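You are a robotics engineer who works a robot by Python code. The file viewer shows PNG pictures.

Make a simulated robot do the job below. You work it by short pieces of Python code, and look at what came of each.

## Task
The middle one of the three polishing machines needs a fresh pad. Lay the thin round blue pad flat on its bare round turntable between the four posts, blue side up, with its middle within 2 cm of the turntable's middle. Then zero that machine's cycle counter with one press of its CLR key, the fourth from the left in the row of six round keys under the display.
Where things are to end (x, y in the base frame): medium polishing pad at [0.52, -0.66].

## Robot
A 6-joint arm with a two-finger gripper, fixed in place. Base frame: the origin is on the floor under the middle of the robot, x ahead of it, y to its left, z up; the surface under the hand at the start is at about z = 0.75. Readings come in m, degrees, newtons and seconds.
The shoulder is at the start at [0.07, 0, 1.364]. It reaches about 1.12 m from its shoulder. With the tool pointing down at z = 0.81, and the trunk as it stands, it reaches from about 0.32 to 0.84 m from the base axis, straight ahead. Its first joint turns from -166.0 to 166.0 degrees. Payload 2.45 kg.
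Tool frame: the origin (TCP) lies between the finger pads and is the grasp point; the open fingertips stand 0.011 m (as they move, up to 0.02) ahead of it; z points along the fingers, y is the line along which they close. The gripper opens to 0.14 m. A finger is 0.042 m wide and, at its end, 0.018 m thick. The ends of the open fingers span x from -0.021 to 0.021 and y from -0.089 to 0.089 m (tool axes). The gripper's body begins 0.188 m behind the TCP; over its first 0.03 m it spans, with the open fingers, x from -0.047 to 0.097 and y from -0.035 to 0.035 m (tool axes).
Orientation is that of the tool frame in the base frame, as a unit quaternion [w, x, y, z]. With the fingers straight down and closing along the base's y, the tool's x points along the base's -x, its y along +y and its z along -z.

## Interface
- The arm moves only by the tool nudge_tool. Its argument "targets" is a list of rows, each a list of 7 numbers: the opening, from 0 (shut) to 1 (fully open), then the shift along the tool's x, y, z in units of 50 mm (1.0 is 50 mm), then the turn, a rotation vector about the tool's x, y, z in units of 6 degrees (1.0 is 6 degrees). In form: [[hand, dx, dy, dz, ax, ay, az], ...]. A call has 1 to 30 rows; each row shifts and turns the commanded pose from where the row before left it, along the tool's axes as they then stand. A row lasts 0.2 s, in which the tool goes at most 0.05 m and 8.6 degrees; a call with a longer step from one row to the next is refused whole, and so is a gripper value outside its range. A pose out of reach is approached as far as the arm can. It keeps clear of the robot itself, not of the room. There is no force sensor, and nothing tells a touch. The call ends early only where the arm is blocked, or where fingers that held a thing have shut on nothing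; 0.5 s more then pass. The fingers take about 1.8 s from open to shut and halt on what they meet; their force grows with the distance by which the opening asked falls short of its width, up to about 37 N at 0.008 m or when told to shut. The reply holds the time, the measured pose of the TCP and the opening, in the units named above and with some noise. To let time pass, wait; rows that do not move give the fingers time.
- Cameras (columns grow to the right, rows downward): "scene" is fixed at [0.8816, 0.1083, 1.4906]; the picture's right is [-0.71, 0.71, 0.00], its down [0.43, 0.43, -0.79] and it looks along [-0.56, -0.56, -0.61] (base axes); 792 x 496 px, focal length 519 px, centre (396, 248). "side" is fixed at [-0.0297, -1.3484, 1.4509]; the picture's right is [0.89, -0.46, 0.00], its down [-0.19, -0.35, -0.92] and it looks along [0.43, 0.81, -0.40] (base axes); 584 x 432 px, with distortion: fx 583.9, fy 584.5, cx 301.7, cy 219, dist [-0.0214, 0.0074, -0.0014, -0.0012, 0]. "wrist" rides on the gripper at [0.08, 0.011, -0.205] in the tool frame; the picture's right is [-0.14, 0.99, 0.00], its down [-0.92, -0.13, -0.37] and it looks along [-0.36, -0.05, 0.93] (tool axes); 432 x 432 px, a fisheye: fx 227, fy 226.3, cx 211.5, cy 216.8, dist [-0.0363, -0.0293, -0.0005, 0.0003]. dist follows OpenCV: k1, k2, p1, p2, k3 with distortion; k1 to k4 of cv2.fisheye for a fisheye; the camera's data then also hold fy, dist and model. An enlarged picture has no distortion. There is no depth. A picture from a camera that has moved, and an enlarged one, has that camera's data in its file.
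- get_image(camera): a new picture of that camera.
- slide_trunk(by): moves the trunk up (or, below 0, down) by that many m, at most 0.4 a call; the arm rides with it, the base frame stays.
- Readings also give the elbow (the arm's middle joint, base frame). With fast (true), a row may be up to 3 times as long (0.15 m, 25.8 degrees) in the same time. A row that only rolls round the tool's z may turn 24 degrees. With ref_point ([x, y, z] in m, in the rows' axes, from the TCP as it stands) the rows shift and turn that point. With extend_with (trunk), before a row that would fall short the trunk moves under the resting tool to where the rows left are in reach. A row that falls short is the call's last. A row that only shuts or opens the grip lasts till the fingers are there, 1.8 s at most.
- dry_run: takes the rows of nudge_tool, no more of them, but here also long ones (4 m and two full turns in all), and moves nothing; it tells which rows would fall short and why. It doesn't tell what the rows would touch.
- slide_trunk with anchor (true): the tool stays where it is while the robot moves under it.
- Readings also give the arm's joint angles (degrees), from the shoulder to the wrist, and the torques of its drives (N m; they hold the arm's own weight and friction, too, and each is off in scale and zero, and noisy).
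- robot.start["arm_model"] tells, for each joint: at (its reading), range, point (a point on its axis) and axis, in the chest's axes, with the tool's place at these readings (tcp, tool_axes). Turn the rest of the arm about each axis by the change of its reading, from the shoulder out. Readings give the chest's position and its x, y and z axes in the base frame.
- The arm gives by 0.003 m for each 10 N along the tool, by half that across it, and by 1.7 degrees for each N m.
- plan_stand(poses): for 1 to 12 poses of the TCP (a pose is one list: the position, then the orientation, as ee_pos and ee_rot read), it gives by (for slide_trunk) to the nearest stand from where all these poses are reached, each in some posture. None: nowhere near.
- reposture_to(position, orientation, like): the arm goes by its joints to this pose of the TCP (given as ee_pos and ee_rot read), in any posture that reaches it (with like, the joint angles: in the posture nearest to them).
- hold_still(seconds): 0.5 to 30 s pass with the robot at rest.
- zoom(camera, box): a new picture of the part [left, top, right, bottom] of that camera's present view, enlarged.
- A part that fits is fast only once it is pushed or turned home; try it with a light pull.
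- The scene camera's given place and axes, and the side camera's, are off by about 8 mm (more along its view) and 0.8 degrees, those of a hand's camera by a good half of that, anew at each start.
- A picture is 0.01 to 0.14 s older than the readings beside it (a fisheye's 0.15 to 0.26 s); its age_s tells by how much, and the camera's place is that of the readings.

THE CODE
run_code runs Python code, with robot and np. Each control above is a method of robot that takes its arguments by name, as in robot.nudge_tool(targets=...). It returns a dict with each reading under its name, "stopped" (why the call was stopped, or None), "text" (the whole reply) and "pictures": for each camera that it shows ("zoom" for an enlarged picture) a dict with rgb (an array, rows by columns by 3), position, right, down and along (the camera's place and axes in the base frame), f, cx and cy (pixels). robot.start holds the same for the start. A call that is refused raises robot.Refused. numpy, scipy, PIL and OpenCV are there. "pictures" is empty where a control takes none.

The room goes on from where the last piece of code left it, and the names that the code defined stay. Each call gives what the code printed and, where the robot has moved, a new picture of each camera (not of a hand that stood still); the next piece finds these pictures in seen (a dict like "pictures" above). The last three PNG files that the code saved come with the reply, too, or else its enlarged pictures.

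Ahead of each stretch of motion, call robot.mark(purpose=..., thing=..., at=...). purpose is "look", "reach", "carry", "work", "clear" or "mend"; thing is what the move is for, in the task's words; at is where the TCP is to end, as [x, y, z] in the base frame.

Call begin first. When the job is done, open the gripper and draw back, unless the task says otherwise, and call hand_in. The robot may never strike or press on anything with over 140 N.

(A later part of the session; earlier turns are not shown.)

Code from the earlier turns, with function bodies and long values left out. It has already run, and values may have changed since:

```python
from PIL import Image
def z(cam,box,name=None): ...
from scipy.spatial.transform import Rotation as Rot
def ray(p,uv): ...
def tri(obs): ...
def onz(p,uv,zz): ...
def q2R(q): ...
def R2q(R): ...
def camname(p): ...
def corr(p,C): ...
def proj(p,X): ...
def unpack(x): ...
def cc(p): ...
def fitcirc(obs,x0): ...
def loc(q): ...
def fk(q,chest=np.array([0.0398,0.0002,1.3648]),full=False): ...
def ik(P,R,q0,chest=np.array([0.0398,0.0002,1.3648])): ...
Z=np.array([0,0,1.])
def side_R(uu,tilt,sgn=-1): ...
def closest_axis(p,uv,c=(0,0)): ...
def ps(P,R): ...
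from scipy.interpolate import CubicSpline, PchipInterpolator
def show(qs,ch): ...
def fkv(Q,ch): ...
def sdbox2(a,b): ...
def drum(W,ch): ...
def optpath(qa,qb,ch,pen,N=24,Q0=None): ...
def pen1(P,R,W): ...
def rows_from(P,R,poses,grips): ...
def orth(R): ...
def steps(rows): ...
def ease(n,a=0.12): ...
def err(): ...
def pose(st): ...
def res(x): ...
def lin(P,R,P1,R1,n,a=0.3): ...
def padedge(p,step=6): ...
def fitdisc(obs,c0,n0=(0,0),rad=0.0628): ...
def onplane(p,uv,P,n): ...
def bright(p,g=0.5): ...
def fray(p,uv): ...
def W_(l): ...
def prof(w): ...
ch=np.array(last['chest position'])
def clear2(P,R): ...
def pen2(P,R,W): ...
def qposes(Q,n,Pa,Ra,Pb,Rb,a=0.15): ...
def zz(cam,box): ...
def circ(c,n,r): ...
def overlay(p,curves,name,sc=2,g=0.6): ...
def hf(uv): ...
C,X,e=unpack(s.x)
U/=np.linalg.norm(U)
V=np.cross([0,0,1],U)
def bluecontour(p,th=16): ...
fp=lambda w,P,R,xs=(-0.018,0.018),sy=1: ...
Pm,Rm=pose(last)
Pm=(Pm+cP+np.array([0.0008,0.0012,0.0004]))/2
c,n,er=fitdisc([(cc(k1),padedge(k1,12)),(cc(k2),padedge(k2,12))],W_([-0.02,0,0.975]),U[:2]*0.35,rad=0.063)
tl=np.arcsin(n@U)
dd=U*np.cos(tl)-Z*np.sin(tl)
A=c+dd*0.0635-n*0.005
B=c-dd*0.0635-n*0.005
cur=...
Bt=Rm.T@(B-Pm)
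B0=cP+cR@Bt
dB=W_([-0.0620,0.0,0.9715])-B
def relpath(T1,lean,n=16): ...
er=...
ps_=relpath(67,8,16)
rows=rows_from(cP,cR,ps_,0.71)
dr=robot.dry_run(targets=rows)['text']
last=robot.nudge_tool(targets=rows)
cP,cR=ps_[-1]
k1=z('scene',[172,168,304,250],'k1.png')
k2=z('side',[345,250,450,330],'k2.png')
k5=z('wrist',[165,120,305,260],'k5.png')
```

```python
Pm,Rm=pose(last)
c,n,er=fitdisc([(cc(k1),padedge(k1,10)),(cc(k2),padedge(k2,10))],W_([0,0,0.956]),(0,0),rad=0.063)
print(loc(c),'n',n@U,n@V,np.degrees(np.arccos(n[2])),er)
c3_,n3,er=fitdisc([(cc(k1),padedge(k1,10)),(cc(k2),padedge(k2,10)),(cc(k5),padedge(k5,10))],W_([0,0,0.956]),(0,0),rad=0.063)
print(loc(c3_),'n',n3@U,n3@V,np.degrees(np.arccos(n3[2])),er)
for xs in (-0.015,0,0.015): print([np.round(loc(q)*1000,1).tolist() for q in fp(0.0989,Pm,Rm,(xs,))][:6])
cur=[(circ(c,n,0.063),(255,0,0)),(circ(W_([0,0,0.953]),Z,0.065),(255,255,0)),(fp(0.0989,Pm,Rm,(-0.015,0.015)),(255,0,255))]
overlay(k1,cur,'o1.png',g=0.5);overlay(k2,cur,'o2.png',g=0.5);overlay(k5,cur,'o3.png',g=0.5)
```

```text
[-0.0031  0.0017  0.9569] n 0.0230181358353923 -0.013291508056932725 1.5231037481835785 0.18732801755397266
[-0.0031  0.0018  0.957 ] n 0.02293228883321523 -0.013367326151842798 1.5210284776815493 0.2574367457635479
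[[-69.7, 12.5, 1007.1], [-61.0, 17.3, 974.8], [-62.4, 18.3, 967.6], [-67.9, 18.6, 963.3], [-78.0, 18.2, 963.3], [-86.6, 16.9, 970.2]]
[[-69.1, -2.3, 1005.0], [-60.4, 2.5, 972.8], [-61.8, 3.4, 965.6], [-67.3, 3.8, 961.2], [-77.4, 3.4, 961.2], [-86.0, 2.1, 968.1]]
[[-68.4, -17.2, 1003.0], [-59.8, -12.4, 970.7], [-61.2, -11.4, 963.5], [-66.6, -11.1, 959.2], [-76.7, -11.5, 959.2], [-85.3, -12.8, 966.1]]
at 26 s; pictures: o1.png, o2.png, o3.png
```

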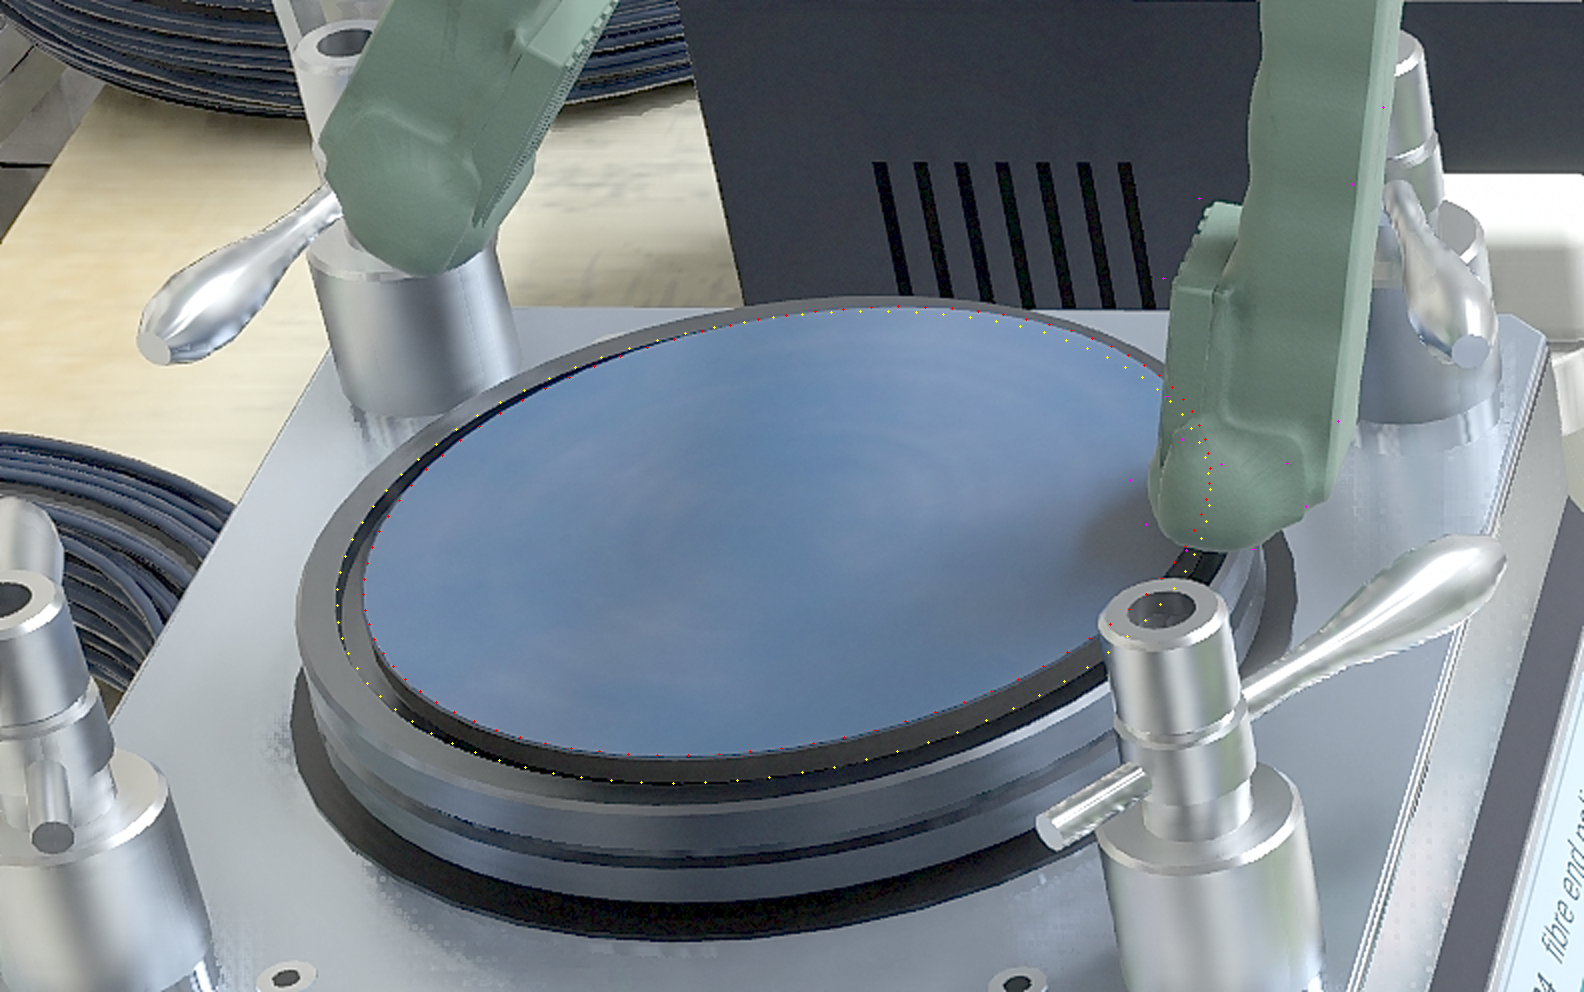

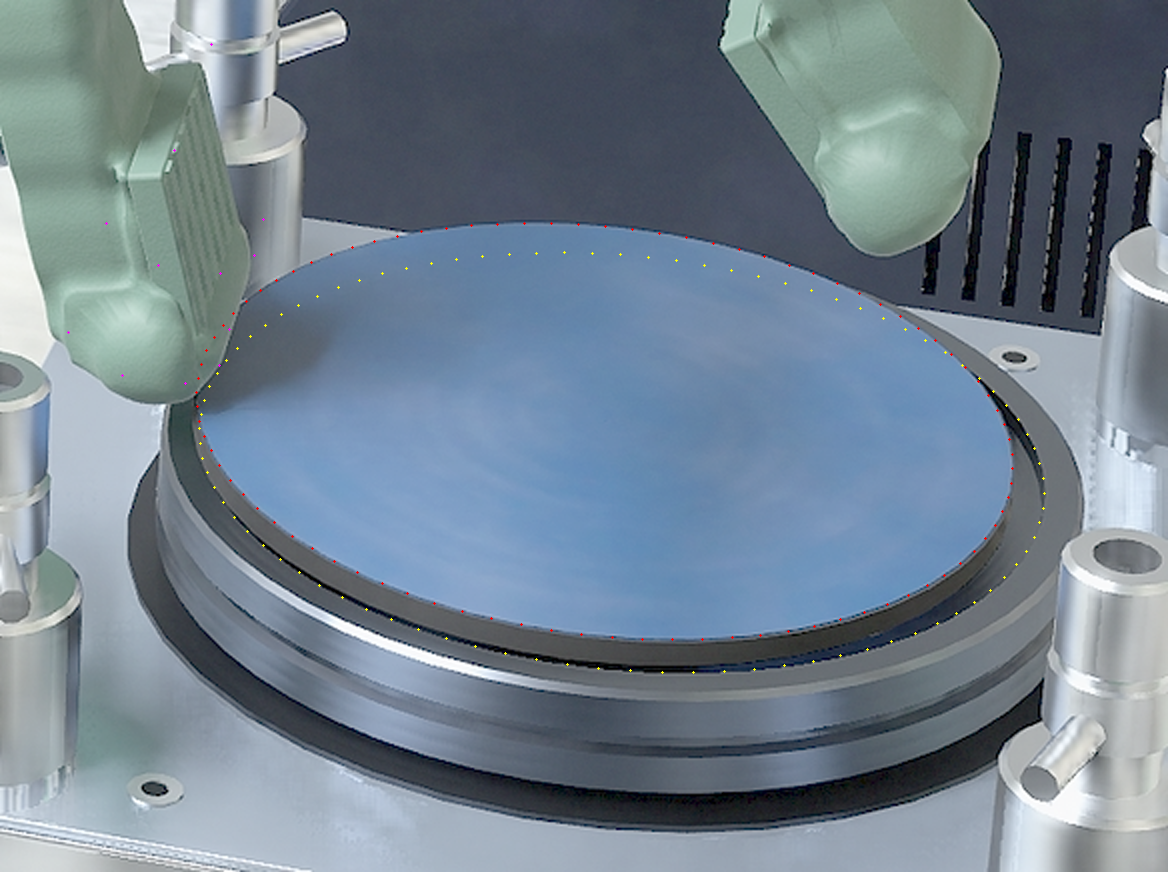

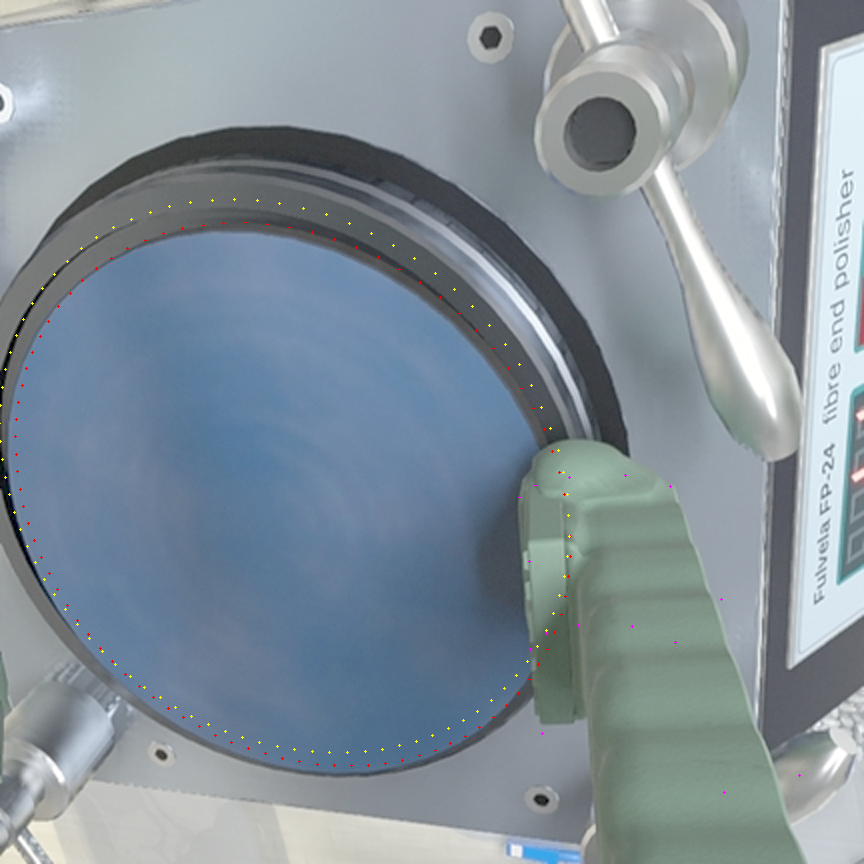

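```python
offs=[(0.0004,-0.0001,-0.001),(0.0014,-0.0006,-0.0019),(0.003,-0.0014,-0.0023),(0.0048,-0.0024,-0.0024),(0.0062,-0.0031,-0.0024)]
poses=[(cP+U*a+V*b+Z*c_,cR) for a,b,c_ in offs]
rows=rows_from(cP,cR,poses,0.71)
robot.mark(purpose='work',thing='blue pad',at=list(map(float,poses[-1][0])))
last=robot.nudge_tool(targets=rows);print(last['text']);cP=poses[-1][0].copy();err()
k1=zz('scene',[172,168,304,250]);k2=zz('side',[345,250,450,330]);k5=zz('wrist',[150,120,295,265])
c,n,er=fitdisc([(cc(k1),padedge(k1,10)),(cc(k2),padedge(k2,10))],W_([0,0,0.956]),(0,0),rad=0.063)
print(loc(c),'n',n@U,n@V,np.degrees(np.arccos(n[2])),er)
for i,p in enumerate((k1,k2,k5)): Image.fromarray(bright(p,0.55)).save(f'o{i+1}.png')
```

```text
time: 27.0
ee_pos: [0.5109, -0.655, 0.9959]
ee_rot: [0.139, -0.372, 0.905, -0.155]
width: 0.099
joint angles: [61.6, 55.0, 0.0, 75.9, -153.4, -31.9, 53.1]
joint torques: [1.74, -30.59, 0.38, -11.08, 0.38, 0.7, 0.11]
elbow: [0.2457, -0.32, 1.5082]
joints allow a turn about the tool's z of: [120.0, -220.0]
trunk travel left (down, up): [-0.114, 0.116]
chest position: [0.0391, -0.0005, 1.3035]
chest axes: [[1.0, 0.0, 0.0001], [0.0, 1.0, -0.0001], [-0.0001, 0.0001, 1.0]]
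err mm [1.2708 2.3652 2.2566] deg [-0.3825 -0.1813 -0.0744]
[0.0006 0.0014 0.9554] n -0.0005437763530824934 -0.0022061842713313276 0.13018819903259715 0.1654922019992816
at 27 s; pictures: scene, wrist, side, o1.png, o2.png, o3.png
```

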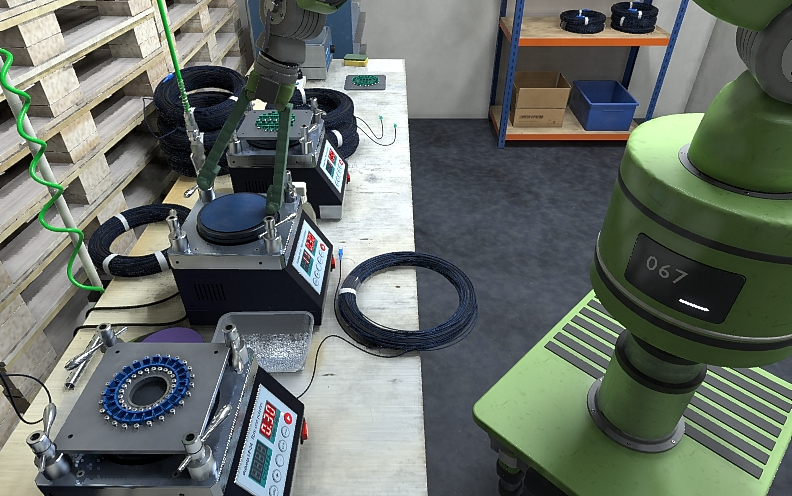

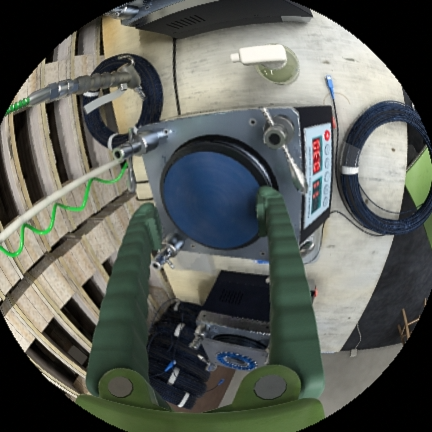

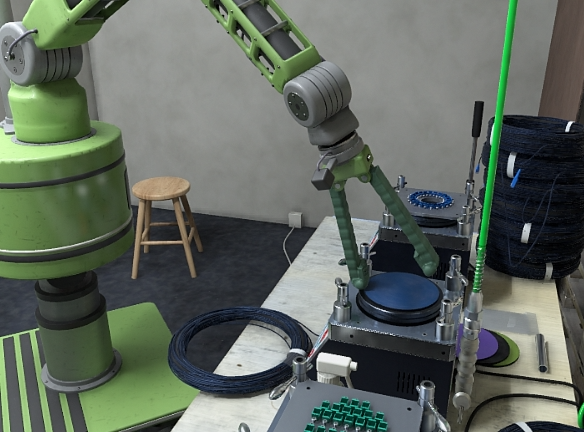

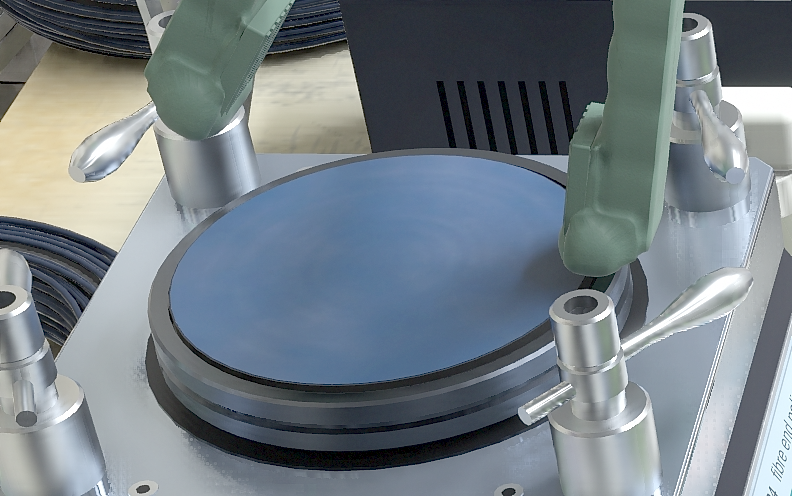

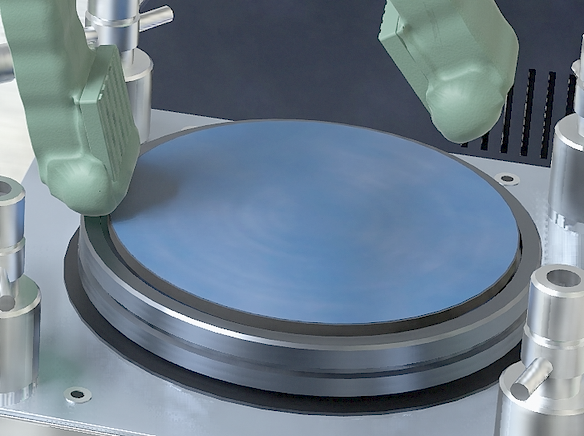

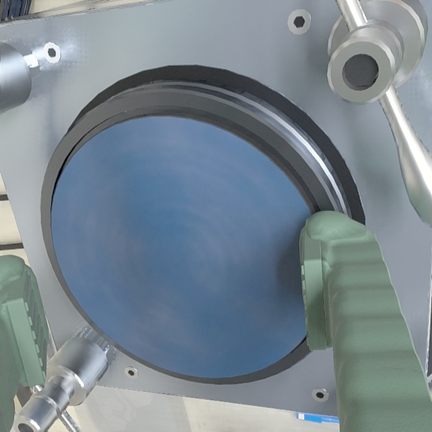

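```python
Sv=(X['TL']+X['TR']-X['BL']-X['BR']);Sv-=V*(Sv@V);Sv/=np.linalg.norm(Sv);N=np.cross(Sv,V);N*=np.sign(N[2]);print(N@U,N[2],(X['CLR']-X['BL'])@N)
K=X['CLR'].copy()
psi=np.radians(40);Rk=side_R(U*np.cos(psi)+V*np.sin(psi),60);dt=Rk.T@-N;print('d tool',dt)
sph=np.array([0.0108,-0.0108,0.009]);tip=sph+0.0103*dt
Pk=lambda gap:K+N*gap-Rk@tip
bias=np.array([0.0008,0.001,0.0012]);cP0=cP+bias
l0=loc(cP0);print(l0,loc(Pk(0.014)))
way=np.array([cP0,W_(l0+[-0.006,0,0.022]),W_([-0.055,-0.003,1.043]),W_([-0.125,-0.008,1.038]),W_([-0.183,-0.015,0.985]),W_([-0.192,-0.012,0.905]),Pk(0.014)])
sarc=np.r_[0,np.cumsum(np.linalg.norm(np.diff(way,axis=0),axis=1))];sp=CubicSpline(sarc/sarc[-1],way,bc_type='natural')
rv=Rot.from_matrix(cR.T@Rk).as_rotvec();ts=ease(20,0.25)
sm=lambda t:(lambda s:s*s*(3-2*s))(np.clip(t,0,1))
poses=[(sp(t),cR@Rot.from_rotvec(rv*sm((t-0.03)/0.87)).as_matrix()) for t in ts]
gr=np.clip(0.71-0.09*np.maximum(0,np.arange(20)-2),0,1)
rows=rows_from(cP0,cR,poses,gr);print(steps(rows),robot.dry_run(targets=rows)['text'])
HP=np.vstack([np.linspace(W_([-0.081,0.079,0.972]),W_([-0.117,0.032,0.972]),8),np.linspace(W_([-0.081,-0.079,0.972]),W_([-0.104,-0.024,0.972]),8),[W_([a,b,0.99]) for a in(-.081,.081) for b in(-.079,.079)]])
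q=np.array(last['joint angles'])
def dense(w,P,R):
    pr=prof(max(w,0.0001));pr=np.vstack([np.linspace(pr[i],pr[i+1],5) for i in range(len(pr)-1)])
    return np.array([P+R@np.r_[x_,sy*a,b] for x_ in(-0.02,0,0.02) for sy in(-1,1) for a,b in pr])
for i,(P,R) in enumerate(poses):
    q,_=ik(P,R,q,ch);D=np.vstack([dense(gr[i]*0.14,P,R),dense(gr[max(0,i-4)]*0.14,P,R)])
    low=D[D[:,2]<0.94]
    print(i,loc(P).round(3),np.round(q).astype(int),'handles',round(np.linalg.norm(D[:,None]-HP[None],axis=-1).min()-0.007,3),'panel',round(((low-K)@N).min(),3) if len(low) else None)
```

```text
-0.8561104506430312 0.5167928949780428 0.0014738075046097595
d tool [ 0.5503 -0.3096  0.7755]
[-0.0115 -0.0034  0.9948] [-0.1805 -0.0111  0.8471]
(np.float64(23.00515214460124), np.float64(4.057561134395646)) every row is in reach
0 [-0.012 -0.003  1.   ] [  62   54    0   77 -153  -32   53] handles 0.014 panel None
1 [-0.015 -0.003  1.01 ] [  62   53    0   77 -153  -32   53] handles 0.015 panel None
2 [-0.021 -0.003  1.022] [  62   52    0   79 -153  -32   53] handles 0.016 panel None
3 [-0.035 -0.003  1.034] [  62   49    0   82 -152  -32   50] handles 0.017 panel None
4 [-0.056 -0.003  1.043] [  63   46    0   87 -149  -31   44] handles 0.023 panel None
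5 [-0.078 -0.004  1.047] [  64   43    0   91 -145  -30   37] handles 0.031 panel None
6 [-0.1   -0.005  1.045] [  66   42    0   96 -141  -29   28] handles 0.035 panel None
7 [-0.121 -0.008  1.039] [  67   41    0   99 -136  -28   18] handles 0.039 panel None
8 [-0.141 -0.01   1.03 ] [  69   40    0  103 -131  -28    7] handles 0.041 panel None
9 [-0.159 -0.012  1.016] [  70   40    0  105 -126  -28   -4] handles 0.035 panel None
10 [-0.174 -0.014  1.   ] [  71   42    0  107 -121  -28  -14] handles 0.031 panel None
11 [-0.185 -0.015  0.981] [  73   43    0  108 -117  -29  -23] handles 0.032 panel None
12 [-0.191 -0.015  0.96 ] [  73   46    0  108 -114  -29  -31] handles 0.04 panel 0.086
13 [-0.194 -0.014  0.938] [  74   48    0  107 -111  -29  -37] handles 0.052 panel 0.066
14 [-0.193 -0.013  0.916] [  74   51    0  106 -108  -29  -42] handles 0.063 panel 0.056
15 [-0.19  -0.012  0.894] [  74   54    0  105 -106  -29  -46] handles 0.067 panel 0.043
16 [-0.187 -0.011  0.876] [  73   57    0  103 -105  -28  -48] handles 0.07 panel 0.03
17 [-0.184 -0.011  0.862] [  73   58    0  102 -103  -28  -49] handles 0.072 panel 0.02
18 [-0.182 -0.011  0.852] [  73   60    0  101 -103  -28  -50] handles 0.073 panel 0.014
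19 [-0.181 -0.011  0.847] [  73   60    0  100 -102  -28  -50] handles 0.074 panel 0.01
at 27 s; pictures: scene, wrist, side
```

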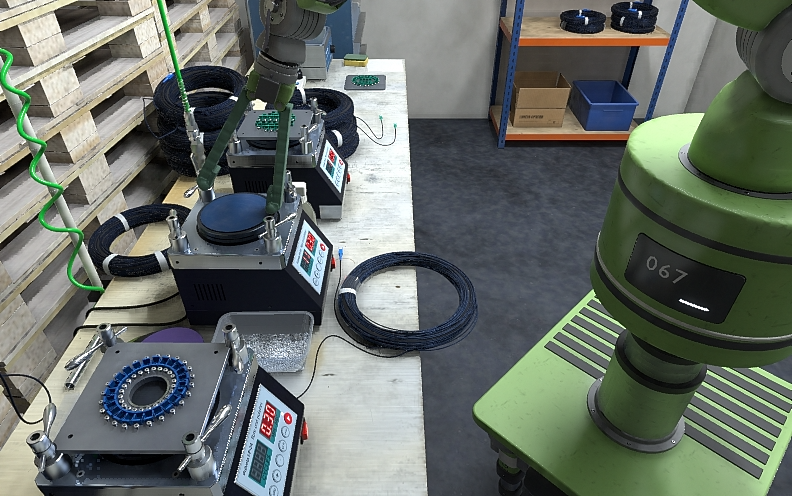

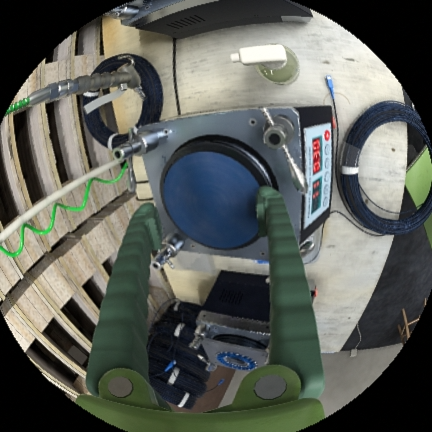

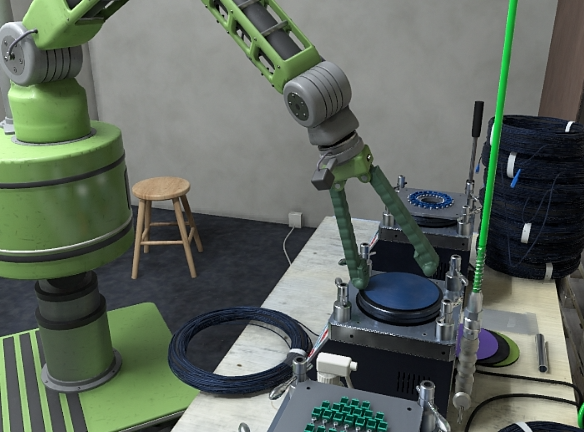

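```python
robot.mark(purpose='reach',thing='CLR key',at=list(map(float,poses[-1][0])))
last=robot.nudge_tool(targets=rows);print(last['text']);cP,cR=poses[-1][0].copy(),poses[-1][1].copy();err()
m1=zz('scene',[275,215,375,297]);m2=zz('side',[270,310,366,382]);m3=zz('wrist',[160,150,250,240])
Pm,Rm=pose(last)
def keyc(k,r=0.0085): return circ(X[k],N,r)[::4]
def sphc(p,c,r): 
    d=c-cc(p)['position'];return circ(c,d/np.linalg.norm(d),r)[::3]
def ov3(pics):
    for i,p in enumerate(pics):
        cur=[(keyc(k),(255,0,0)) for k in ['SPD','plus','minus','CLR','STOP','play']]+[(sphc(p,Pm+Rm@(sph*[a,b,1]),0.0103),(255,255,0)) for a in(1,-1) for b in (1,-1)]+[(np.array([Pm+Rm@tip-N*t for t in np.linspace(0,0.014,8)]),(255,0,255))]
        overlay(p,cur,f'o{i+1}.png',g=0.9)
ov3((m1,m2,m3))
```

```text
time: 31.4
ee_pos: [0.3877, -0.5413, 0.8463]
ee_rot: [0.173, -0.645, 0.719, -0.192]
width: 0.0
joint angles: [73.2, 60.5, 0.0, 100.2, -102.4, -28.0, -49.9]
joint torques: [1.19, -29.59, 0.4, -5.77, 0.38, -0.58, 0.02]
elbow: [0.1819, -0.3648, 1.4727]
joints allow a turn about the tool's z of: [220.0, -120.0]
trunk travel left (down, up): [-0.114, 0.116]
chest position: [0.0394, -0.0009, 1.3034]
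chest axes: [[1.0, 0.0, 0.0], [0.0, 1.0, 0.0001], [0.0, -0.0001, 1.0]]
err mm [ 0.0874 -1.3626 -0.8368] deg [-0.0412 -0.0021  0.1219]
at 31 s; pictures: scene, wrist, side, o1.png, o2.png, o3.png
```

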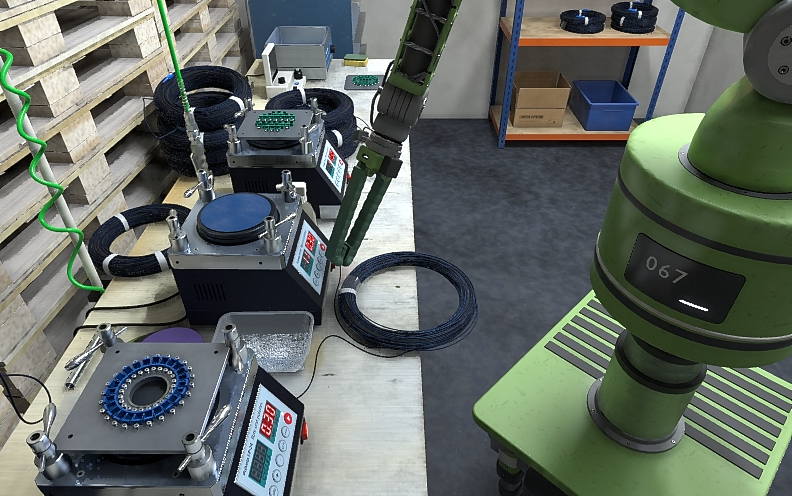

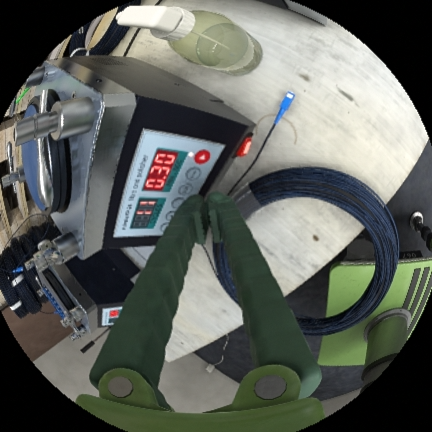

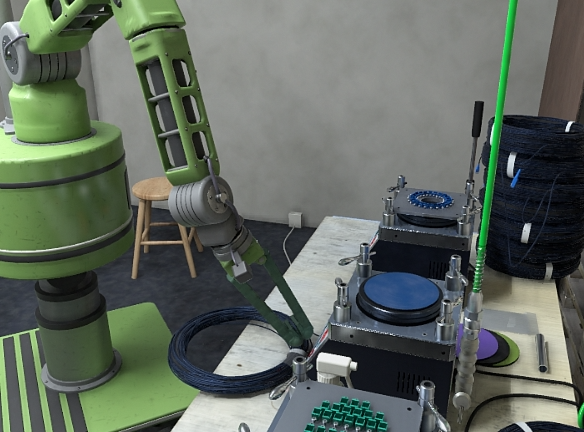

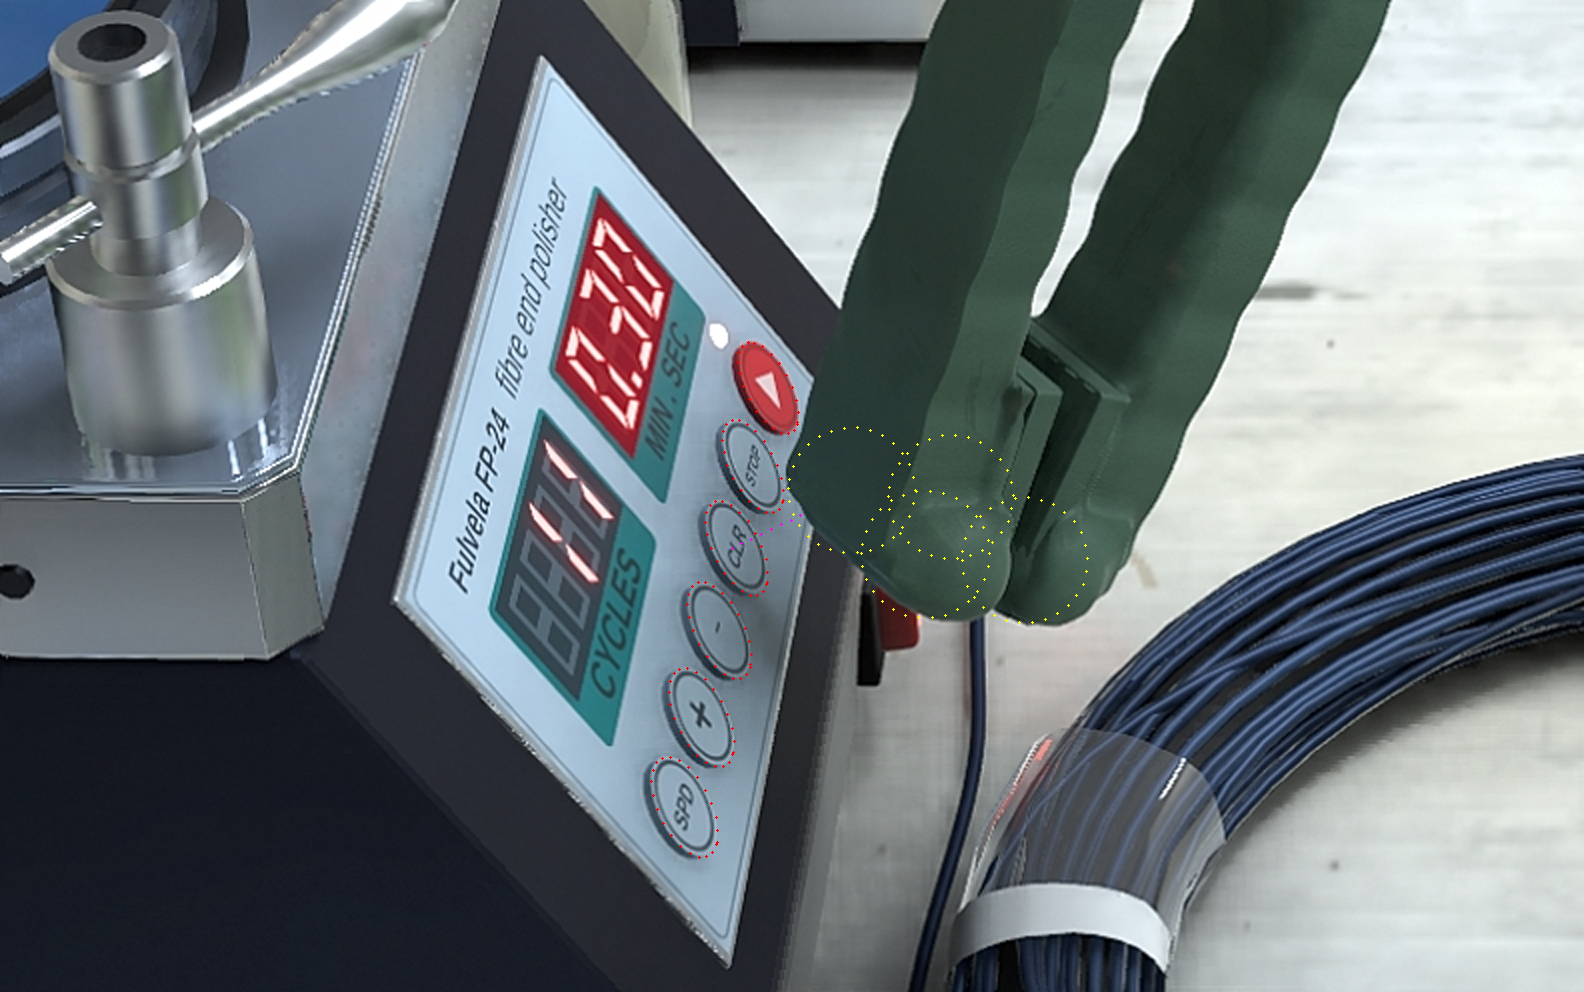

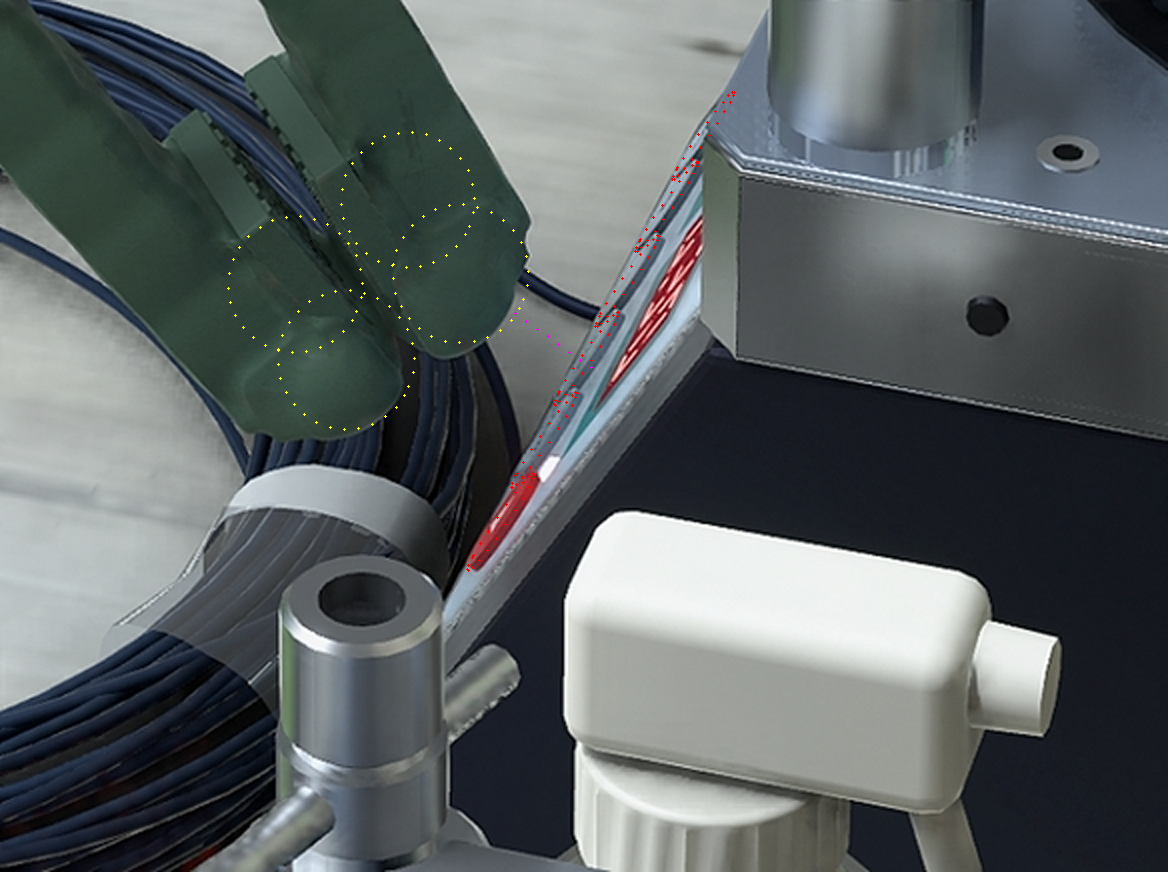

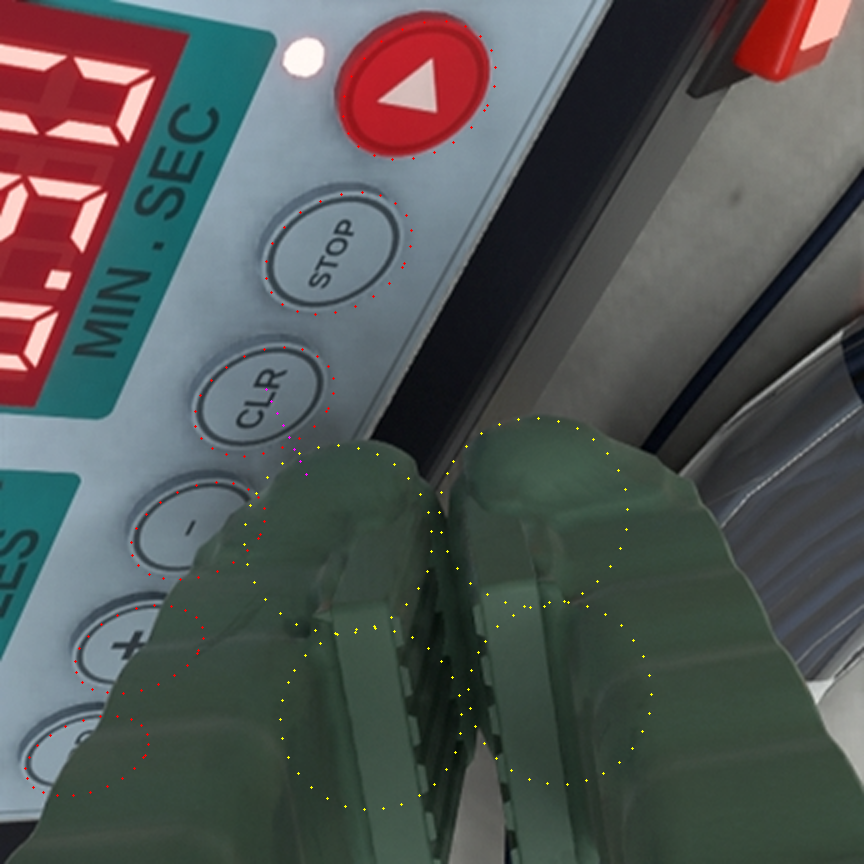

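```python
d=K-(Pm+Rm@tip);print('to key',d@-N,d@V,d@Sv)
P1=cP-N*0.013+V*0.0008+Sv*0.0003
rows=rows_from(cP,cR,lin(cP,cR,P1,cR,4),0)
robot.mark(purpose='work',thing='CLR key',at=list(map(float,P1-N*0.003)))
last=robot.nudge_tool(targets=rows);print(last['text']);cP=P1.copy();err()
m1=zz('scene',[275,215,375,297]);m2=zz('side',[270,310,366,382]);m3=zz('wrist',[125,140,235,250])
Pm,Rm=pose(last);d=K-(Pm+Rm@tip);print('to key',d@-N,d@V,d@Sv)
```

```text
to key 0.012665628503023609 0.0009272579545196708 0.00021028255154463828
time: 32.4
ee_pos: [0.3955, -0.5473, 0.8425]
ee_rot: [0.173, -0.645, 0.72, -0.192]
width: 0.0
joint angles: [72.5, 61.8, 0.0, 98.0, -103.6, -28.0, -47.8]
joint torques: [1.3, -28.81, 0.76, -6.02, 0.43, -0.56, 0.07]
elbow: [0.1838, -0.367, 1.4629]
joints allow a turn about the tool's z of: [220.0, -120.0]
trunk travel left (down, up): [-0.114, 0.116]
chest position: [0.0393, -0.0007, 1.3035]
chest axes: [[1.0, 0.0, 0.0], [0.0, 1.0, 0.0], [0.0, 0.0, 1.0]]
err mm [-0.5151  0.2121  1.8247] deg [-0.0632  0.0178  0.1958]
to key 0.0023658255280776565 -0.0004969772479443466 -0.0015526474273119995
at 32 s; pictures: scene, wrist, side, 168_zoom.png, 169_zoom.png, 170_zoom.png
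```

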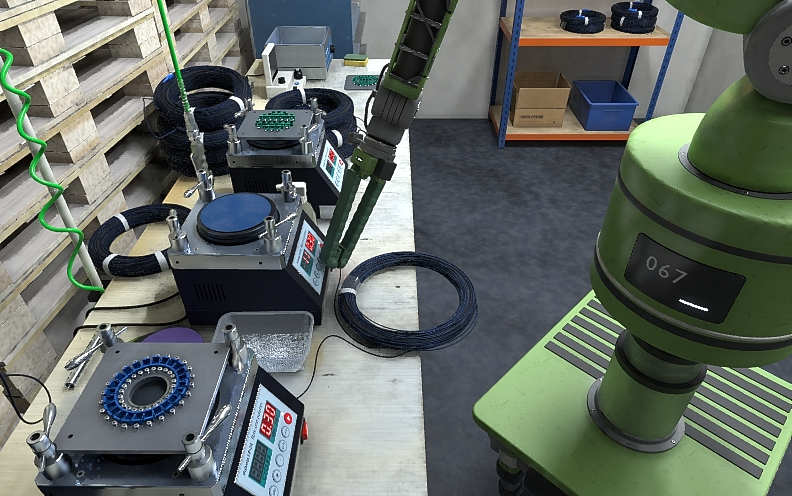

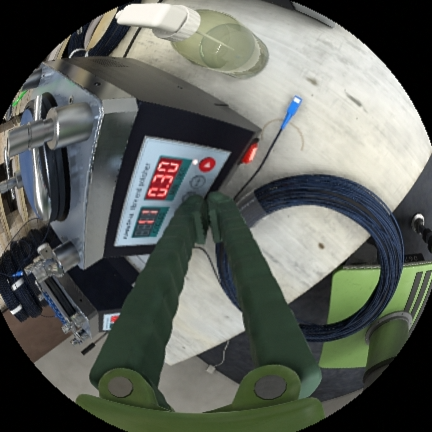

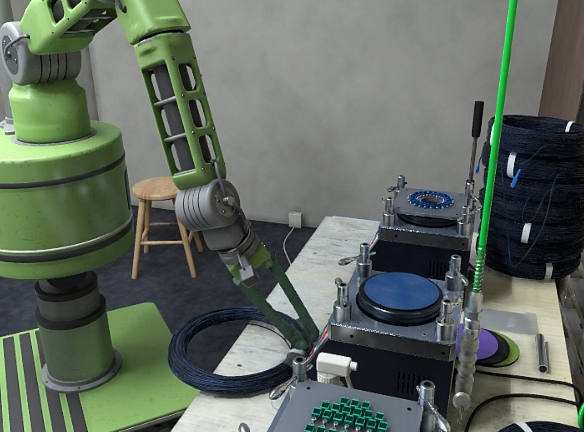

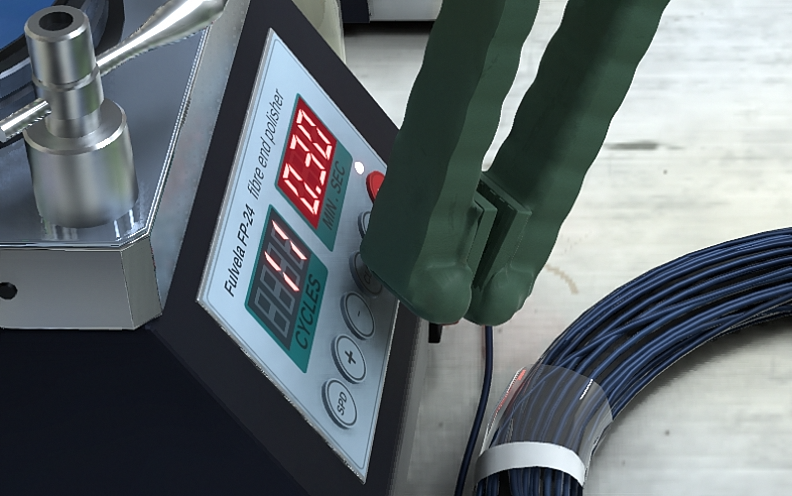

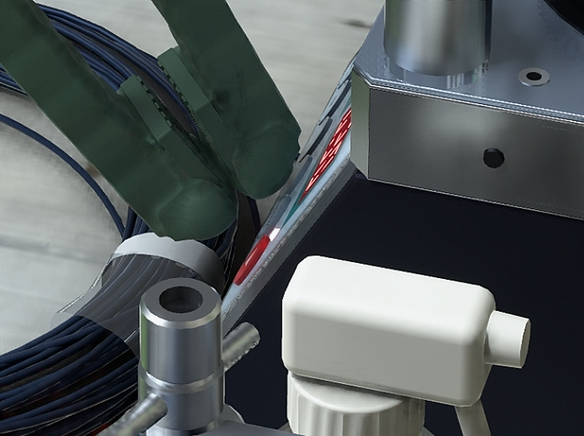

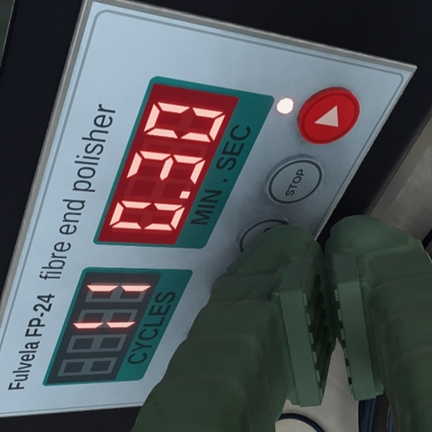

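```python
P1=cP-N*0.0045-Sv*0.0005
rows=rows_from(cP,cR,lin(cP,cR,P1,cR,2),0)
robot.mark(purpose='work',thing='CLR key',at=list(map(float,P1)))
last=robot.nudge_tool(targets=rows);print(last['text']);cP=P1.copy();err()
m1=zz('scene',[275,215,375,297]);m2=zz('side',[270,310,366,382]);m3=zz('wrist',[125,140,235,250])
Pm,Rm=pose(last);d=K-(Pm+Rm@tip);print('to key',d@-N,d@V,d@Sv)
```

```text
time: 33.0
ee_pos: [0.3976, -0.5501, 0.8386]
ee_rot: [0.172, -0.645, 0.719, -0.192]
width: 0.0
joint angles: [72.4, 62.2, 0.0, 97.4, -103.9, -28.0, -47.4]
joint torques: [0.99, -27.93, 0.61, -7.59, 0.61, -0.37, 0.14]
elbow: [0.1868, -0.369, 1.4608]
joints allow a turn about the tool's z of: [220.0, -120.0]
trunk travel left (down, up): [-0.114, 0.116]
chest position: [0.039, -0.0004, 1.3035]
chest axes: [[1.0, 0.0, 0.0002], [0.0, 1.0, -0.0003], [-0.0002, 0.0003, 1.0]]
err mm [-0.9077  0.0014  0.6783] deg [-0.1152  0.0803  0.0998]
to key -0.002620466098550315 -7.672789560050065e-05 -1.964691725303968e-05
at 33 s; pictures: scene, wrist, side, 173_zoom.png, 174_zoom.png, 175_zoom.png
```

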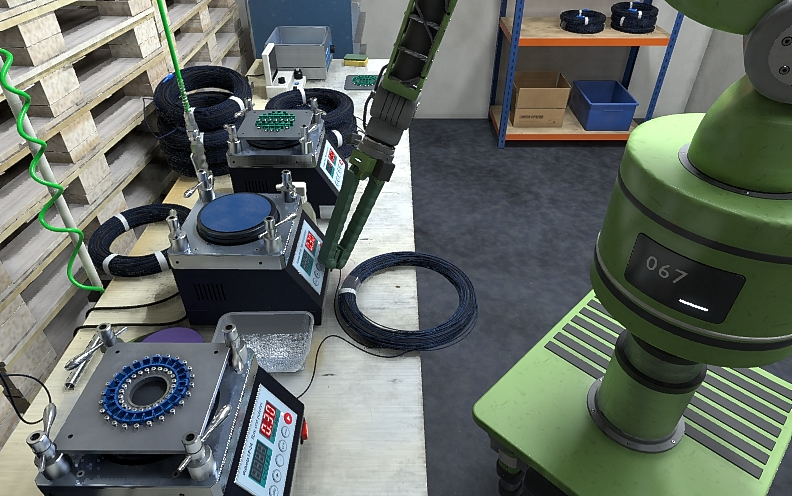

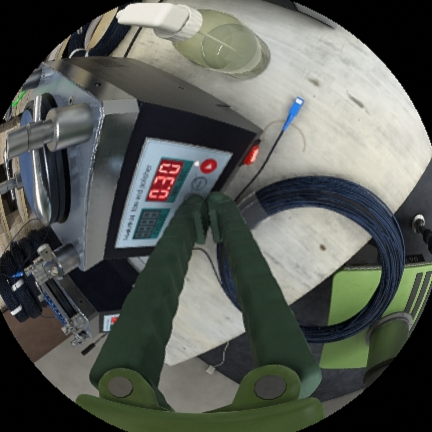

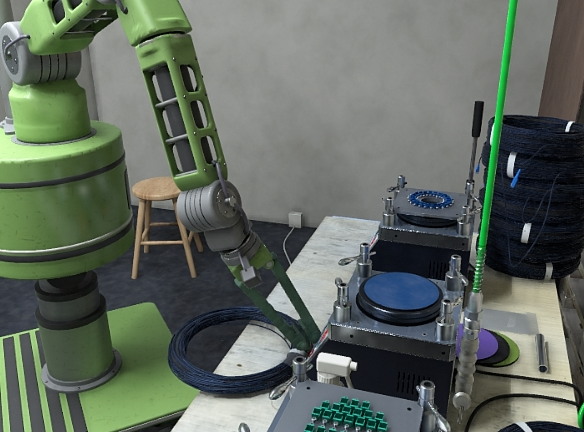

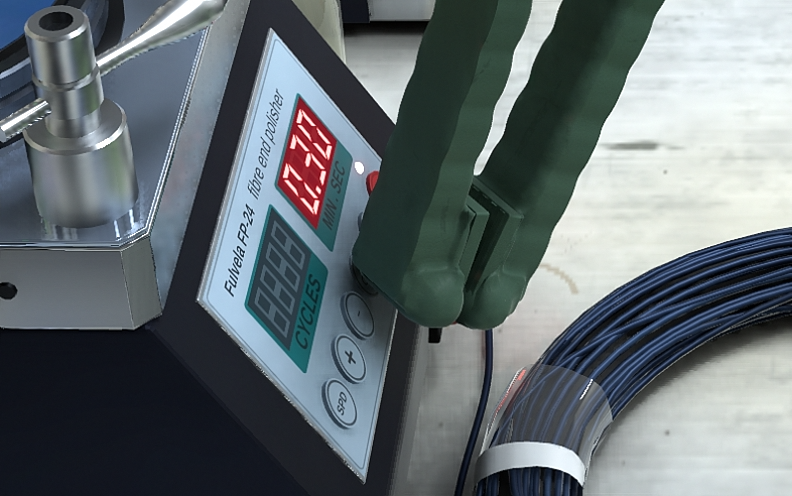

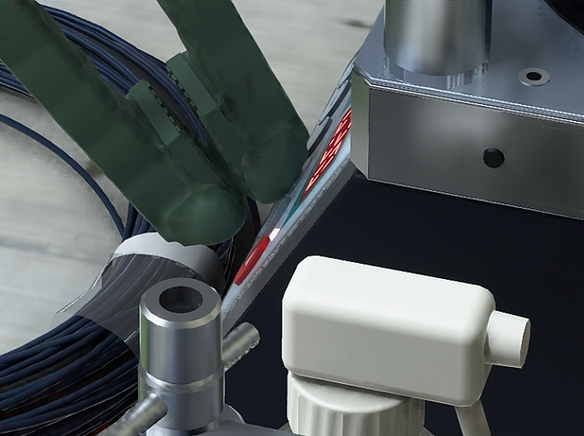

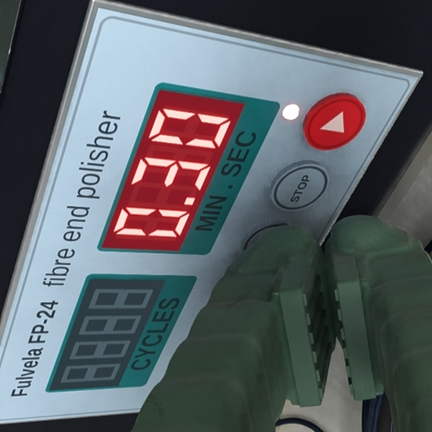

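```python
way=np.array([cP,cP+N*0.03+Z*0.002,cP+N*0.08+Z*0.04,cP+N*0.12+Z*0.15])
sarc=np.r_[0,np.cumsum(np.linalg.norm(np.diff(way,axis=0),axis=1))];sp=CubicSpline(sarc/sarc[-1],way,bc_type='natural')
poses=[(sp(t),cR) for t in ease(13,0.25)];gr=np.clip((np.arange(13)-2)*0.115,0,1)
rows=rows_from(cP,cR,poses,gr);dr=robot.dry_run(targets=rows)['text'];print(steps(rows),dr)
cl=[np.linalg.norm(dense(g*0.14,P,R)[:,None]-HP[None],axis=-1).min() for g,(P,R) in zip(gr,poses)];print(np.round(cl,3))
if dr.startswith('every') and min(cl)>0.03:
    robot.mark(purpose='clear',thing='CLR key',at=list(map(float,poses[-1][0])))
    last=robot.nudge_tool(targets=rows);print(last['text']);cP=poses[-1][0].copy()
    k1=zz('scene',[172,168,304,250]);k2=zz('side',[345,250,450,330]);m1=zz('scene',[275,215,375,297])
    c,n,er=fitdisc([(cc(k1),padedge(k1,10)),(cc(k2),padedge(k2,10))],W_([0,0,0.956]),(0,0),rad=0.063)
    print(c,loc(c),np.degrees(np.arccos(n[2])),er)
```

```text
(np.float64(23.25850004379849), np.float64(0.0)) every row is in reach
[0.075 0.082 0.092 0.096 0.091 0.081 0.076 0.078 0.086 0.101 0.117 0.13  0.136]
time: 36.0
ee_pos: [0.3274, -0.4756, 1.0491]
ee_rot: [0.175, -0.645, 0.719, -0.193]
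width: 0.1401
joint angles: [78.1, 30.7, 0.0, 120.0, -121.1, -34.0, -33.2]
joint torques: [1.11, -21.1, 0.76, -7.6, 0.36, -0.5, 0.18]
elbow: [0.1223, -0.24, 1.6417]
joints allow a turn about the tool's z of: [200.0, -140.0]
trunk travel left (down, up): [-0.114, 0.116]
chest position: [0.0393, -0.0006, 1.3034]
chest axes: [[1.0, 0.0, 0.0], [0.0, 1.0, -0.0001], [0.0, 0.0001, 1.0]]
[ 0.5223 -0.6619  0.9554] [0.0007 0.0014 0.9554] 0.15091912482293643 0.23113007099762745
at 36 s; pictures: scene, wrist, side, 179_zoom.png, 180_zoom.png, 181_zoom.png
```

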